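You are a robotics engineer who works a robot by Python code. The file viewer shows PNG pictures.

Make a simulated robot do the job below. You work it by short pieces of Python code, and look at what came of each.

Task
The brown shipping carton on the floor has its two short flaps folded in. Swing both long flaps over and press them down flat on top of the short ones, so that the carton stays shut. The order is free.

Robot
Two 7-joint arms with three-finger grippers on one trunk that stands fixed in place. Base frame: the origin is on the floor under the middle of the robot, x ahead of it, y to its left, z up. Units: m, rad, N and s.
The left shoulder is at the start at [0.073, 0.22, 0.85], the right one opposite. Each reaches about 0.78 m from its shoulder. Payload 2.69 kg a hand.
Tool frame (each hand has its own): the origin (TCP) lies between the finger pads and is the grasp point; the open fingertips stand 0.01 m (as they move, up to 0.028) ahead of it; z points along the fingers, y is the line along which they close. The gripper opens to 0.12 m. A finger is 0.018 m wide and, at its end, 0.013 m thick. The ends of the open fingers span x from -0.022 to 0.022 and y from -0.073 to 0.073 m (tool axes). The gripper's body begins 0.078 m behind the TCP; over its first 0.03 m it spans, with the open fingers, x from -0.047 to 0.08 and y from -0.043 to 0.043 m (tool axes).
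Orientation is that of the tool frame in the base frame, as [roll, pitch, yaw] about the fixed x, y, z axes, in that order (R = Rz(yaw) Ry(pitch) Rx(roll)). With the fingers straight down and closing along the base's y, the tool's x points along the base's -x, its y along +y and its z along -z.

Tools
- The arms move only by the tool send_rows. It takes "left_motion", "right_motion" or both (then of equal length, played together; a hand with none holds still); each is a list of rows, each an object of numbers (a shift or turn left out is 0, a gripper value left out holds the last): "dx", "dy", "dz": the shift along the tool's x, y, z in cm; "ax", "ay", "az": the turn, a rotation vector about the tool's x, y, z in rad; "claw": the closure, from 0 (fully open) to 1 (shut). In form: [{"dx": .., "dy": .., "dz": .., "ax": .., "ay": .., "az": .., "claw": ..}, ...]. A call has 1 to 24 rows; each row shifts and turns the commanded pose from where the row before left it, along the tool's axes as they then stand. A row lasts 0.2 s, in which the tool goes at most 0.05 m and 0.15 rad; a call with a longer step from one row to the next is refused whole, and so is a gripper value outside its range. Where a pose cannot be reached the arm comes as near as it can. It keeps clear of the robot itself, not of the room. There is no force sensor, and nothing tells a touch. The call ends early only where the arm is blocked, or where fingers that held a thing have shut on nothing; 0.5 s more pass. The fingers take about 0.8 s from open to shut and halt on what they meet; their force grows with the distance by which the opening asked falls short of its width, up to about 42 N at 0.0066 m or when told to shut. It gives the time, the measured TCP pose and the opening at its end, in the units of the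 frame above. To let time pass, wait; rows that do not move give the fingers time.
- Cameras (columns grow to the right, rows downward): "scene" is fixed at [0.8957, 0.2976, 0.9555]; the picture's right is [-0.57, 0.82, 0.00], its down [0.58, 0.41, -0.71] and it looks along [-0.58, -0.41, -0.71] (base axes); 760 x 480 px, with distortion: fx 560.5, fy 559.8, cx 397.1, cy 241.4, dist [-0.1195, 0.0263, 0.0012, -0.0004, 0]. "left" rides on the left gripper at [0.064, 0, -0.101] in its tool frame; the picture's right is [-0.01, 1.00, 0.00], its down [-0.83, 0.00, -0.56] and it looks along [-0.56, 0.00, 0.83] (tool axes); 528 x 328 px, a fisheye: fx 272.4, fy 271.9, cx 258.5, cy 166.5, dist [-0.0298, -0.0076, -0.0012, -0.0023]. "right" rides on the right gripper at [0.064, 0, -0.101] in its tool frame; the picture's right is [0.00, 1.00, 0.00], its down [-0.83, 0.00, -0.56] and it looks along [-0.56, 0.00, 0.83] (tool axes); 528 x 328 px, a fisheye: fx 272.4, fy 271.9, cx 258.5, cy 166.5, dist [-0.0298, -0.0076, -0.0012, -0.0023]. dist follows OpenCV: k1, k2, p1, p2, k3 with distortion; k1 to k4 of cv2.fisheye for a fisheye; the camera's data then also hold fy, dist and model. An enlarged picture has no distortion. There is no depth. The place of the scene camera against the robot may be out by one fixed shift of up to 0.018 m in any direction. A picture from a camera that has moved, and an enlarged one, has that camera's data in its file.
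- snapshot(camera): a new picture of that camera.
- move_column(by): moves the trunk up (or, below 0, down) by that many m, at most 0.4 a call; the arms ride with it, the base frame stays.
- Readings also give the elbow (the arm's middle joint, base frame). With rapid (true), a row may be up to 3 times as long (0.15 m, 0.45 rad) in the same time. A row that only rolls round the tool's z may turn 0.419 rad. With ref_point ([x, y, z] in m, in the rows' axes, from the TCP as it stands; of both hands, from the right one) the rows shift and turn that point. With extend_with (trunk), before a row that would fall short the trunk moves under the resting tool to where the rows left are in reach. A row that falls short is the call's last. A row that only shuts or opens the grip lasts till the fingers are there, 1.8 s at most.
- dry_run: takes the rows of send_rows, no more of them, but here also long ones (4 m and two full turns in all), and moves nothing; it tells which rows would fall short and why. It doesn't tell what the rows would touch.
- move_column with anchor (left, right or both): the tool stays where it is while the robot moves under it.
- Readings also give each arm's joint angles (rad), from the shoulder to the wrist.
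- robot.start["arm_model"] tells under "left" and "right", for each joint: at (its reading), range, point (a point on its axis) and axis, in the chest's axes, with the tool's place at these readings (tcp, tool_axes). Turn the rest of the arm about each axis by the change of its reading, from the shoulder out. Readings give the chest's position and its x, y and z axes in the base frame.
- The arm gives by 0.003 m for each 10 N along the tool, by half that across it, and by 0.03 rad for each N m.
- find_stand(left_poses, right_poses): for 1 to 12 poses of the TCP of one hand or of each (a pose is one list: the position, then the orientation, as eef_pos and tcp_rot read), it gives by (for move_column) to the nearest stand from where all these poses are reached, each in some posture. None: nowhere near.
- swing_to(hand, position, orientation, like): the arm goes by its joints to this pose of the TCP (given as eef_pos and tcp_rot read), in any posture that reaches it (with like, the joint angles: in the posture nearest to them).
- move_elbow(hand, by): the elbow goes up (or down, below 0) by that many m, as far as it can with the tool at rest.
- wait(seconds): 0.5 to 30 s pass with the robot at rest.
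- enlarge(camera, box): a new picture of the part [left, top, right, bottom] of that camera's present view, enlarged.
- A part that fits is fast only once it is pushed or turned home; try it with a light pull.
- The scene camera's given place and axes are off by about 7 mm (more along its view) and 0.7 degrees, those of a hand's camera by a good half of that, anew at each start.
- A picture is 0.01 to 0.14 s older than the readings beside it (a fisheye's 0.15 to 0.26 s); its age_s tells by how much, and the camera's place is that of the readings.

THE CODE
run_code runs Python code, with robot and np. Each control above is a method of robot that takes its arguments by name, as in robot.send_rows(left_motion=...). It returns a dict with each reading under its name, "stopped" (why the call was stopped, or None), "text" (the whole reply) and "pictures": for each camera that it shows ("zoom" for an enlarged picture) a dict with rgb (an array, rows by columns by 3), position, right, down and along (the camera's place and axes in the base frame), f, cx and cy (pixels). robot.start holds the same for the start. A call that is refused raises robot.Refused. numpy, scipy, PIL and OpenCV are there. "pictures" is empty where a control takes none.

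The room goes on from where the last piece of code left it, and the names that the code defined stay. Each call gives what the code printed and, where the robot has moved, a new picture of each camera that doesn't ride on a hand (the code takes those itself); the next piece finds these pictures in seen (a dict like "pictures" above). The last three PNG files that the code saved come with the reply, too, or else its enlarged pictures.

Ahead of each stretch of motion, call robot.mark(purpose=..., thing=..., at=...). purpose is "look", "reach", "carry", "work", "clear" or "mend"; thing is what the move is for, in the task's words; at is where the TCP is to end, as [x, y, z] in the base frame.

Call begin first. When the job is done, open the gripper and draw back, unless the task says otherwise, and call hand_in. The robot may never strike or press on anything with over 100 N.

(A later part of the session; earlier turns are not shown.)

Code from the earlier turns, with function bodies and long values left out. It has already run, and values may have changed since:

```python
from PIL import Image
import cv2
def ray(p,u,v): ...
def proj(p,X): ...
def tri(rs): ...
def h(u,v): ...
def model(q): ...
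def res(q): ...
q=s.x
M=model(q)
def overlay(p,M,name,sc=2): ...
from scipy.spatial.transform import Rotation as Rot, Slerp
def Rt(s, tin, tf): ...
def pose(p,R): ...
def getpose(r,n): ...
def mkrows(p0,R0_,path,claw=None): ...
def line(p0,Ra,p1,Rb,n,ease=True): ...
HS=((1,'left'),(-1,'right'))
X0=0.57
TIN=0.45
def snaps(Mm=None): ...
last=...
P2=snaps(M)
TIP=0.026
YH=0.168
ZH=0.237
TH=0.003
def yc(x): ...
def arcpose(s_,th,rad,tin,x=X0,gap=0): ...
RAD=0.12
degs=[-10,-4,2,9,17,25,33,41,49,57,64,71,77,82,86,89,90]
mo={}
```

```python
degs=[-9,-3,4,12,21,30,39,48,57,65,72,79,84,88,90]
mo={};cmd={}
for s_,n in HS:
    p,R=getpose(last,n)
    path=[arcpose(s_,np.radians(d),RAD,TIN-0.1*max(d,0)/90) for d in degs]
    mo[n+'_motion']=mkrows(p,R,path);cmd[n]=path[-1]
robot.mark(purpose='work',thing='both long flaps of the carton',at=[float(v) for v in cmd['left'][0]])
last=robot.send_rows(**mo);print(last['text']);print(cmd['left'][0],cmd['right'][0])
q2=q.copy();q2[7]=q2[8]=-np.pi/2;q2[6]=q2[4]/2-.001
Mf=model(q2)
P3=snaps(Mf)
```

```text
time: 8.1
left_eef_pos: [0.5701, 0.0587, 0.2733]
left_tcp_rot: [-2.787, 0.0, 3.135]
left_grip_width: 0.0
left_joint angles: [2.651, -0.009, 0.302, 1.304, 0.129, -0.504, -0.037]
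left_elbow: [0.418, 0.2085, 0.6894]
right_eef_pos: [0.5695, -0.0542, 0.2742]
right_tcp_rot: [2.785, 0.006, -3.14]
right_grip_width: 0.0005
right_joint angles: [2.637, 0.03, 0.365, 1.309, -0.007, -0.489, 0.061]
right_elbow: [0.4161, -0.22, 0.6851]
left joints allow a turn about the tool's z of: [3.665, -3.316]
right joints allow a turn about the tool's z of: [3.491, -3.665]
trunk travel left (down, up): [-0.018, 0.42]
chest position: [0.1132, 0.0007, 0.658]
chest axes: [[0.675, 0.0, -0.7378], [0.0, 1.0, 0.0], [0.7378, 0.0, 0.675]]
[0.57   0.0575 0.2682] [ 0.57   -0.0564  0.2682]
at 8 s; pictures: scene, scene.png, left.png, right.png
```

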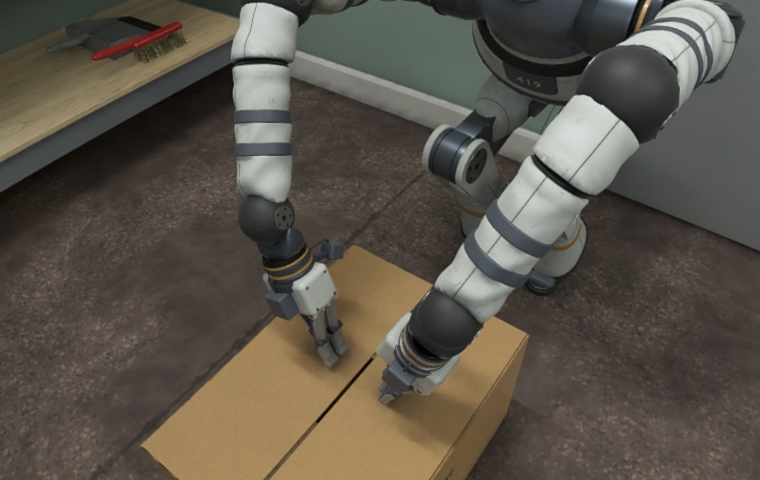

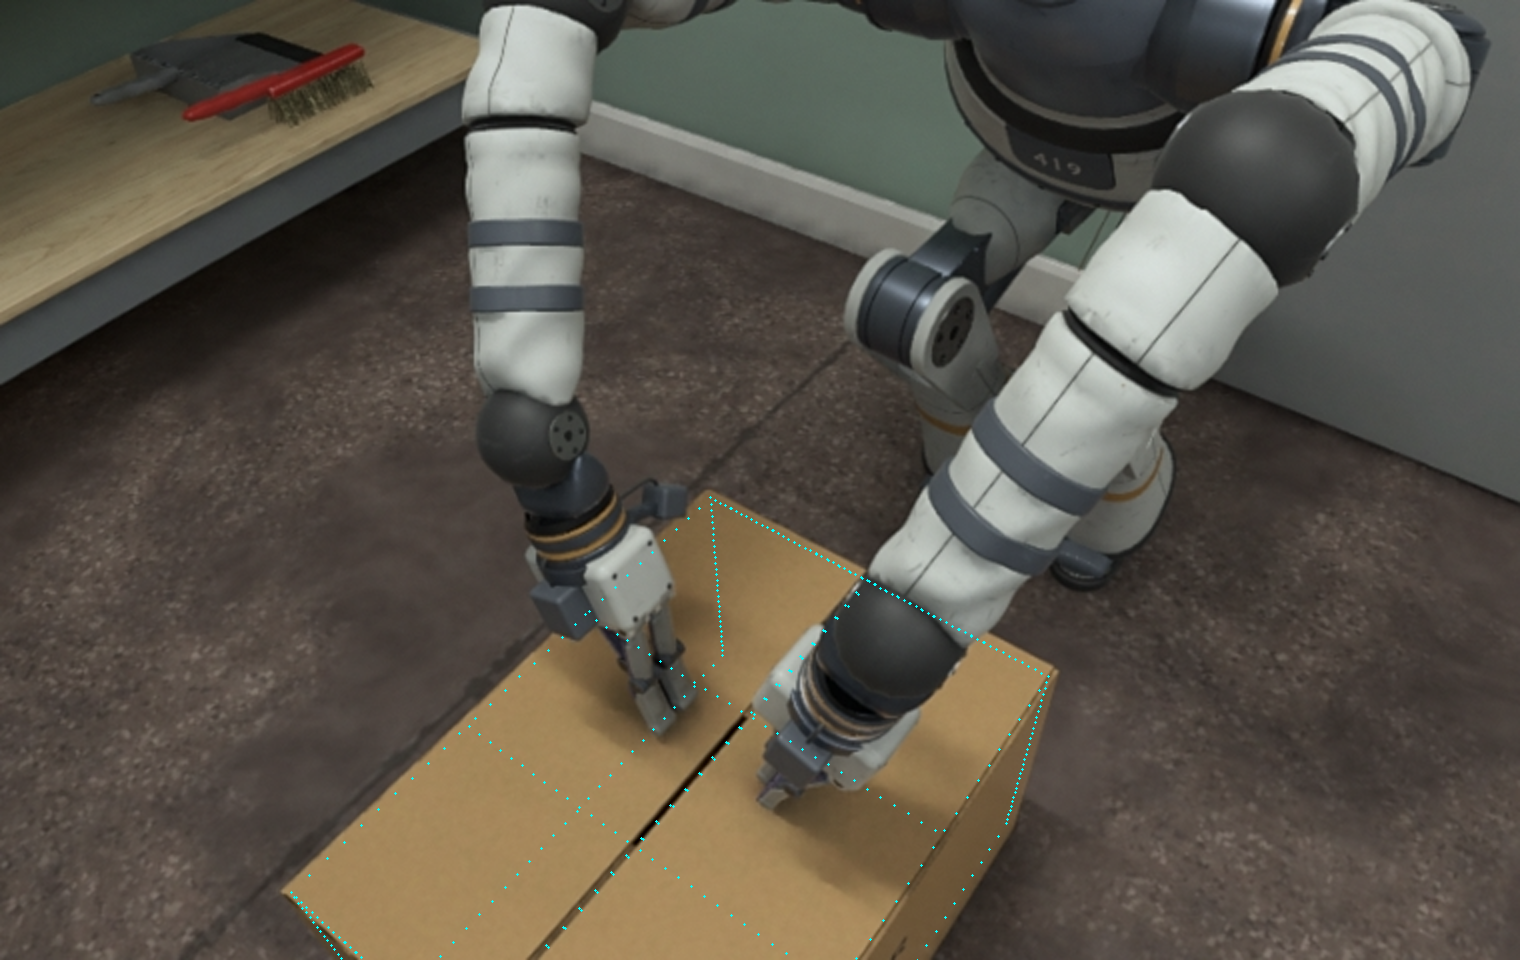

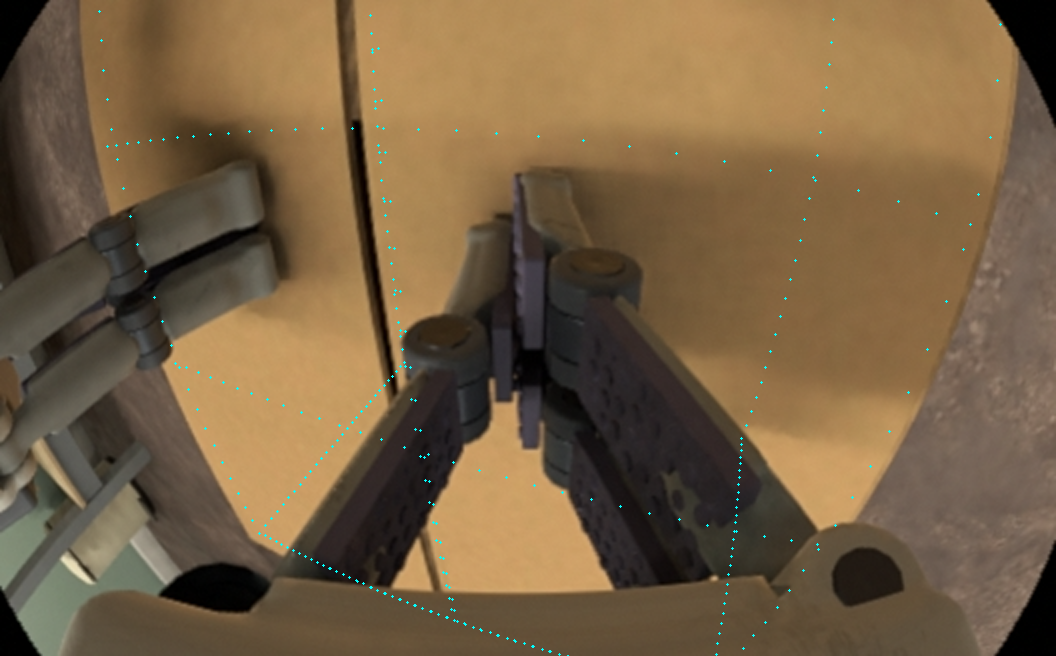

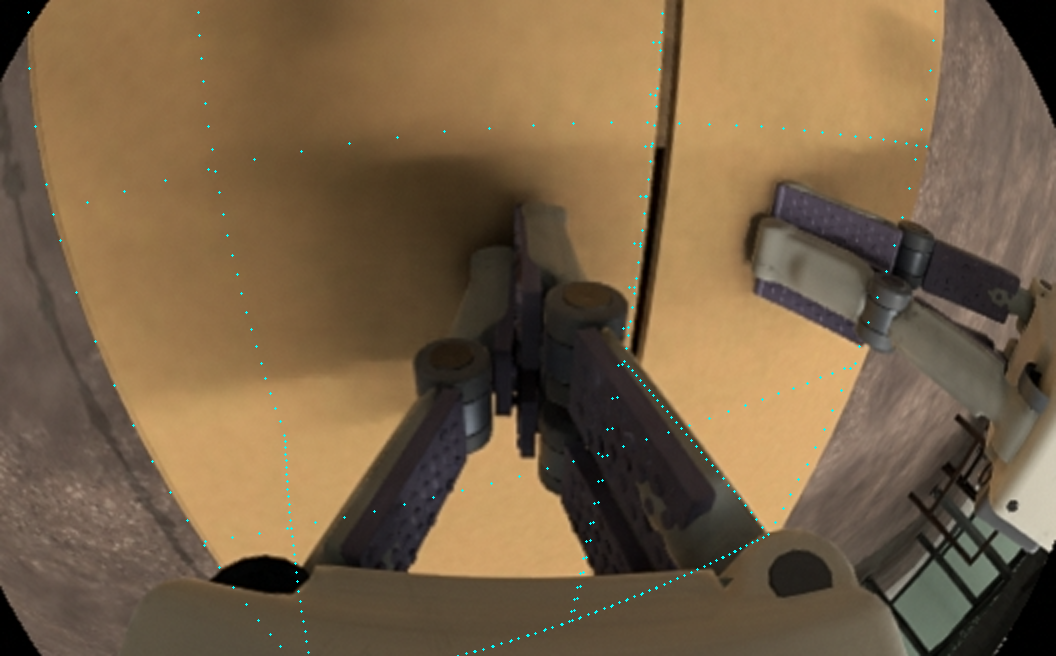

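```python
for n in('left','right'):
    p,R=getpose(last,n);print(n,P3[n]['position'],p+R@[.064,0,-.101])
Z={}
for i,b in enumerate([[240,380,400,480],[460,300,560,380],[120,410,230,480]]):
    z=robot.enlarge(camera='scene',box=b)['pictures']['zoom'];Z[i]=z;Image.fromarray(z['rgb']).save(f'z{i}.png')
print(tri([ray(P3['left'],*h(357,121)),ray(P3['right'],*h(660,148))]))
print(tri([ray(P3['left'],*h(357,121)),ray(P3['right'],*h(660,148)),ray(P3['scene'],*h(744,718))]))
```

```text
left [0.5054 0.093  0.3695] [0.5063 0.0942 0.368 ]
right [ 0.5062 -0.0897  0.3683] [ 0.505  -0.0896  0.3685]
(array([ 0.537 , -0.0018,  0.2458]), [0.004692958198212998, 0.004692958198212806])
(array([ 0.5377, -0.0006,  0.2443]), [0.005256956238171093, 0.004512204760483893, 0.0020105473396134985])
at 8 s; pictures: z0.png, z1.png, z2.png
```

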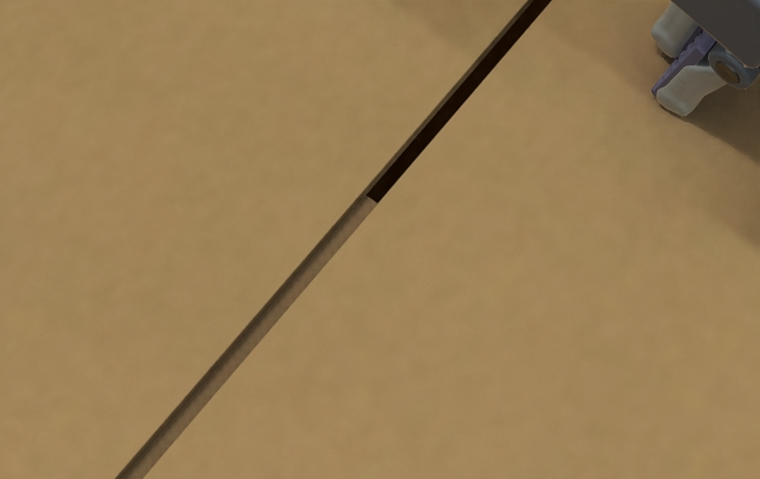

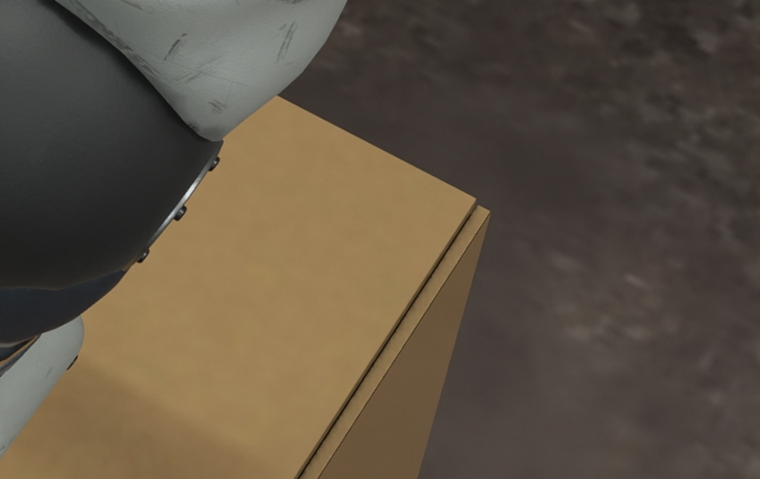

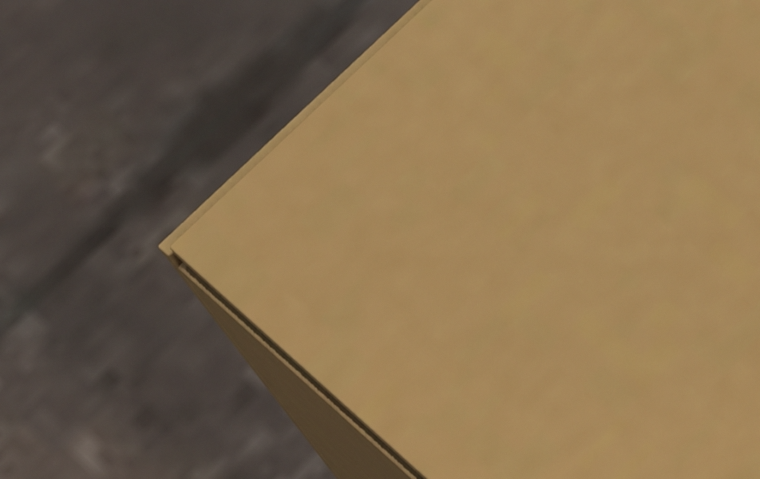

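```python
mo={}
for s_,n in HS:
    p,R=cmd[n]
    path=[(p+[0,0,-d],R) for d in(.002,.004,.004,.004)]
    mo[n+'_motion']=mkrows(p,R,path);cmd[n]=path[-1]
robot.mark(purpose='work',thing='both long flaps of the carton',at=[float(v) for v in cmd['left'][0]])
last=robot.send_rows(**mo);print(last['text']);print(cmd['left'][0],cmd['right'][0])
Z2={}
for i,b in enumerate([[240,380,400,480],[460,300,560,380],[120,410,230,480]]):
    z=robot.enlarge(camera='scene',box=b)['pictures']['zoom'];Z2[i]=z;Image.fromarray(z['rgb']).save(f'z{i}.png')
```

```text
time: 9.0
left_eef_pos: [0.5701, 0.0587, 0.2728]
left_tcp_rot: [-2.787, 0.002, 3.135]
left_grip_width: 0.0
left_joint angles: [2.648, -0.009, 0.302, 1.3, 0.129, -0.503, -0.037]
left_elbow: [0.4142, 0.2131, 0.6861]
right_eef_pos: [0.5688, -0.0545, 0.2721]
right_tcp_rot: [2.779, 0.007, -3.141]
right_grip_width: 0.0005
right_joint angles: [2.632, 0.033, 0.367, 1.306, -0.007, -0.487, 0.056]
right_elbow: [0.4152, -0.2205, 0.6832]
left joints allow a turn about the tool's z of: [3.665, -3.316]
right joints allow a turn about the tool's z of: [3.491, -3.665]
trunk travel left (down, up): [-0.018, 0.42]
chest position: [0.1135, -0.0001, 0.658]
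chest axes: [[0.6757, 0.0, -0.7372], [0.0, 1.0, -0.0001], [0.7372, 0.0, 0.6757]]
[0.57   0.0575 0.2642] [ 0.57   -0.0564  0.2642]
at 9 s; pictures: scene, z0.png, z1.png, z2.png
```

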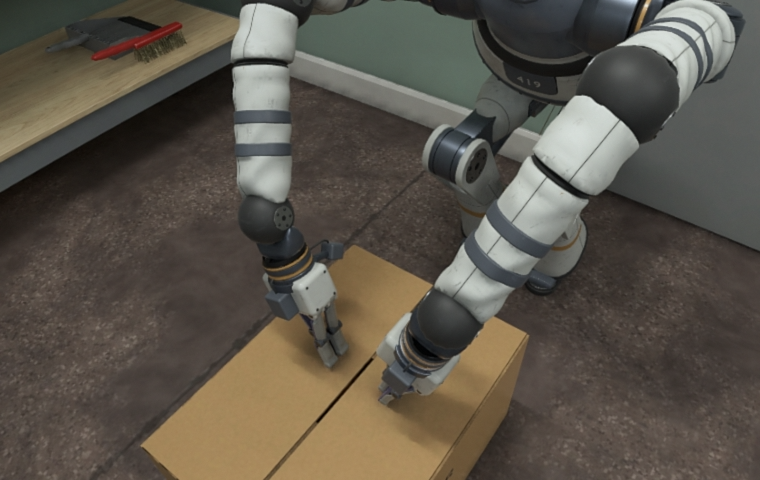

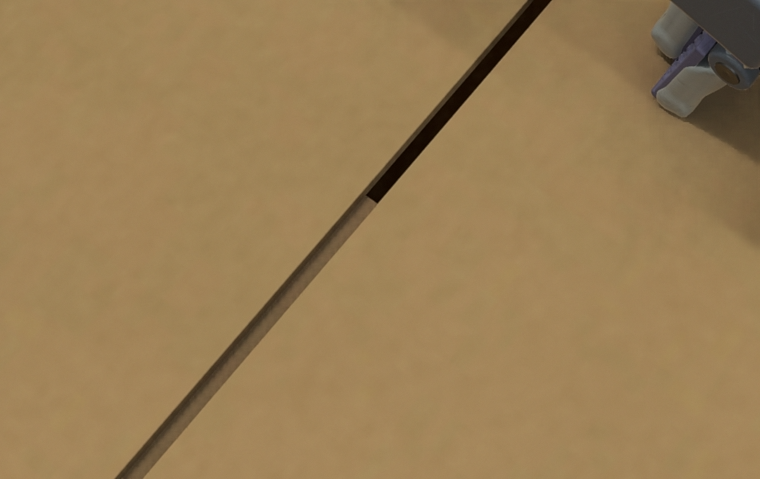

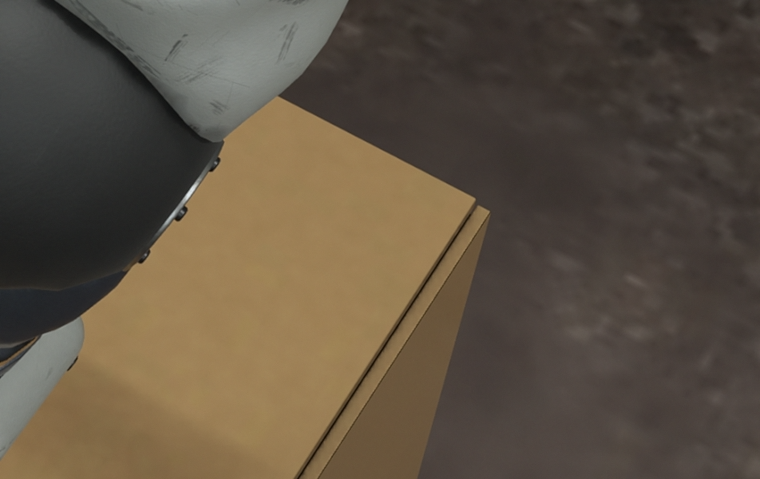

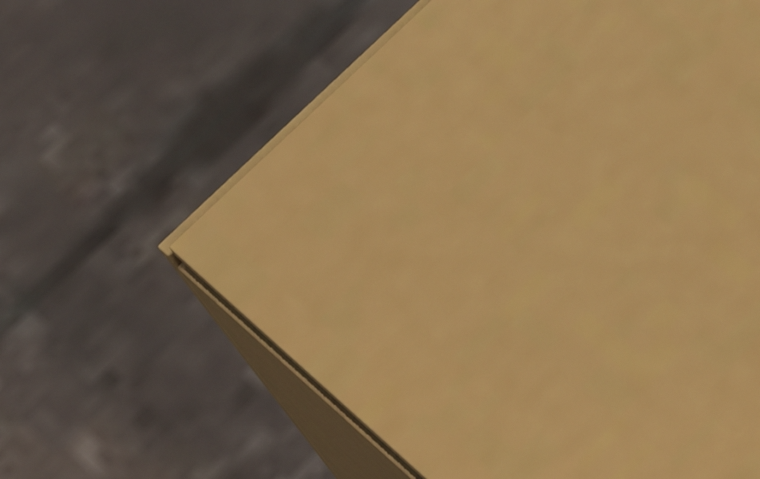

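```python
mo={};cmd2={}
for s_,n in HS:
    p,R=cmd[n]
    path=[(np.array([X0,yc(X0)+s_*y,z]),R) for y,z in((.057,.277),(.063,.298),(.082,.325),(.11,.35),(.14,.37),(.165,.383),(.18,.39))]
    mo[n+'_motion']=mkrows(p,R,path,claw=[1,1,.75,.5,.25,0,0]);cmd2[n]=path[-1]
d=robot.dry_run(**mo)['text'];print(d)
if d.startswith('every row'):
    robot.mark(purpose='clear',thing='the shut carton',at=[float(v) for v in cmd2['left'][0]])
    last=robot.send_rows(**mo);print(last['text']);cmd=cmd2
    Z3={}
    for i,b in enumerate([[240,380,400,480],[330,230,560,380],[120,410,230,480]]):
        z=robot.enlarge(camera='scene',box=b)['pictures']['zoom'];Z3[i]=z;Image.fromarray(z['rgb']).save(f'z{i}.png')
```

```text
every row is in reach
time: 10.9
left_eef_pos: [0.5689, 0.181, 0.3907]
left_tcp_rot: [-2.791, 0.008, -3.141]
left_grip_width: 0.1203
left_joint angles: [2.962, 0.436, 0.401, 1.529, -0.335, -0.721, 0.126]
left_elbow: [0.368, 0.3338, 0.7677]
right_eef_pos: [0.5686, -0.1779, 0.3926]
right_tcp_rot: [2.787, 0.004, -3.138]
right_grip_width: 0.1196
right_joint angles: [2.958, 0.443, 0.412, 1.527, -0.347, -0.731, 0.131]
right_elbow: [0.3695, -0.3333, 0.763]
left joints allow a turn about the tool's z of: [3.491, -2.793]
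right joints allow a turn about the tool's z of: [2.793, -3.491]
trunk travel left (down, up): [-0.018, 0.42]
chest position: [0.1158, -0.0005, 0.6573]
chest axes: [[0.6735, 0.0, -0.7392], [0.0, 1.0, 0.0], [0.7392, 0.0, 0.6735]]
at 11 s; pictures: scene, z0.png, z1.png, z2.png
```

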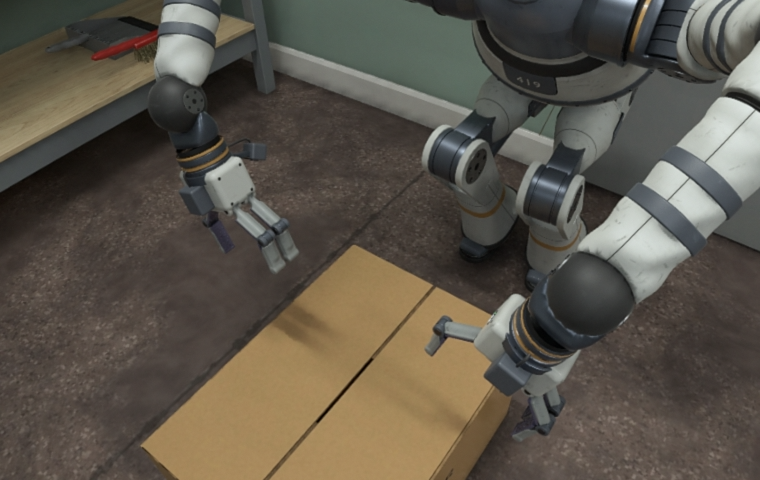

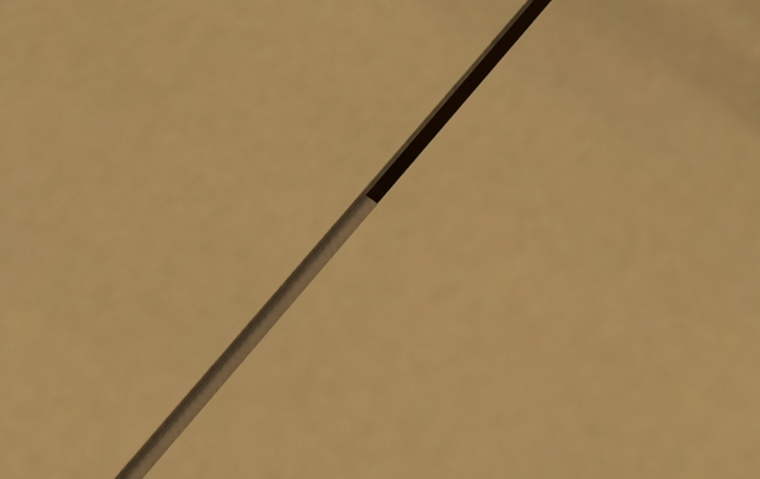

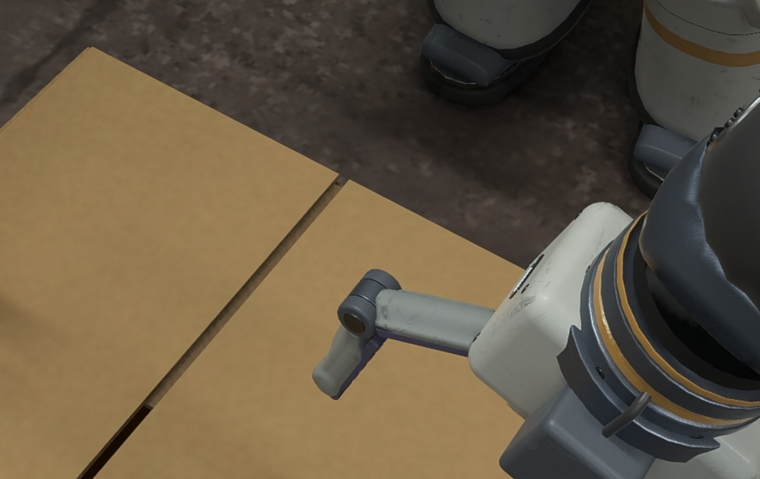

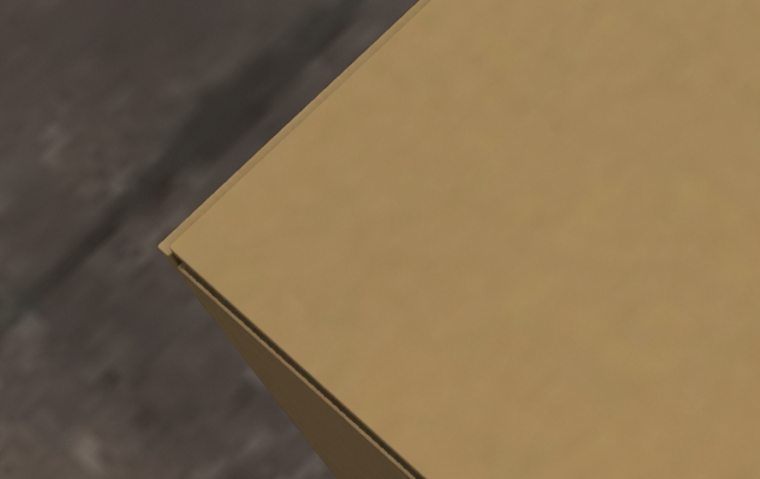

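```python
robot.wait(seconds=2)
z=robot.enlarge(camera='scene',box=[240,380,400,480])['pictures']['zoom'];Image.fromarray(z['rgb']).save('z0.png')
for nm,a in(('pressed',Z2[0]),('released',Z3[0]),('later',z)):
    g=a['rgb'][:220,340:580].mean(2);ys,xs=np.nonzero(g<45);print(nm,len(xs),xs.mean().round(2),ys.mean().round(2))
```

```text
pressed 3754 117.45 97.78
released 3645 115.84 99.84
later 3647 115.86 99.8
at 13 s; pictures: scene, z0.png
```

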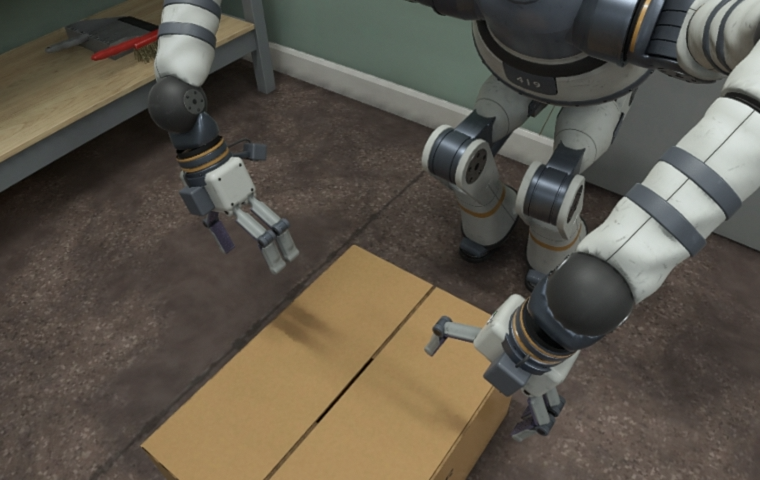

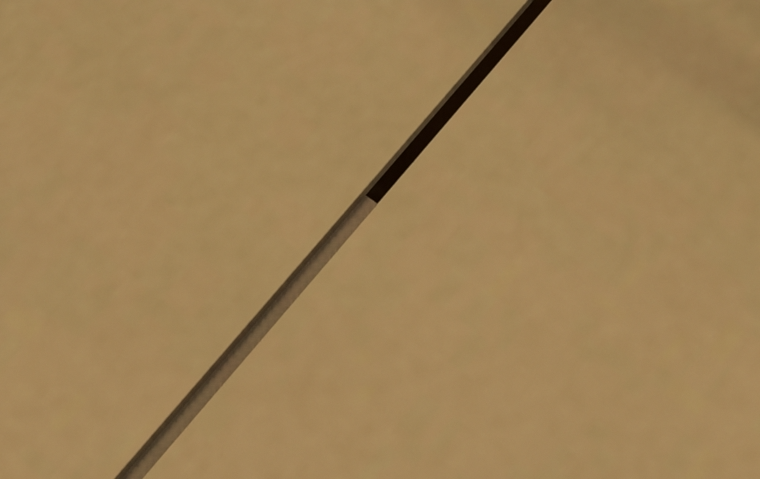

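Request:
hand_in()

```text
Handed in.
```

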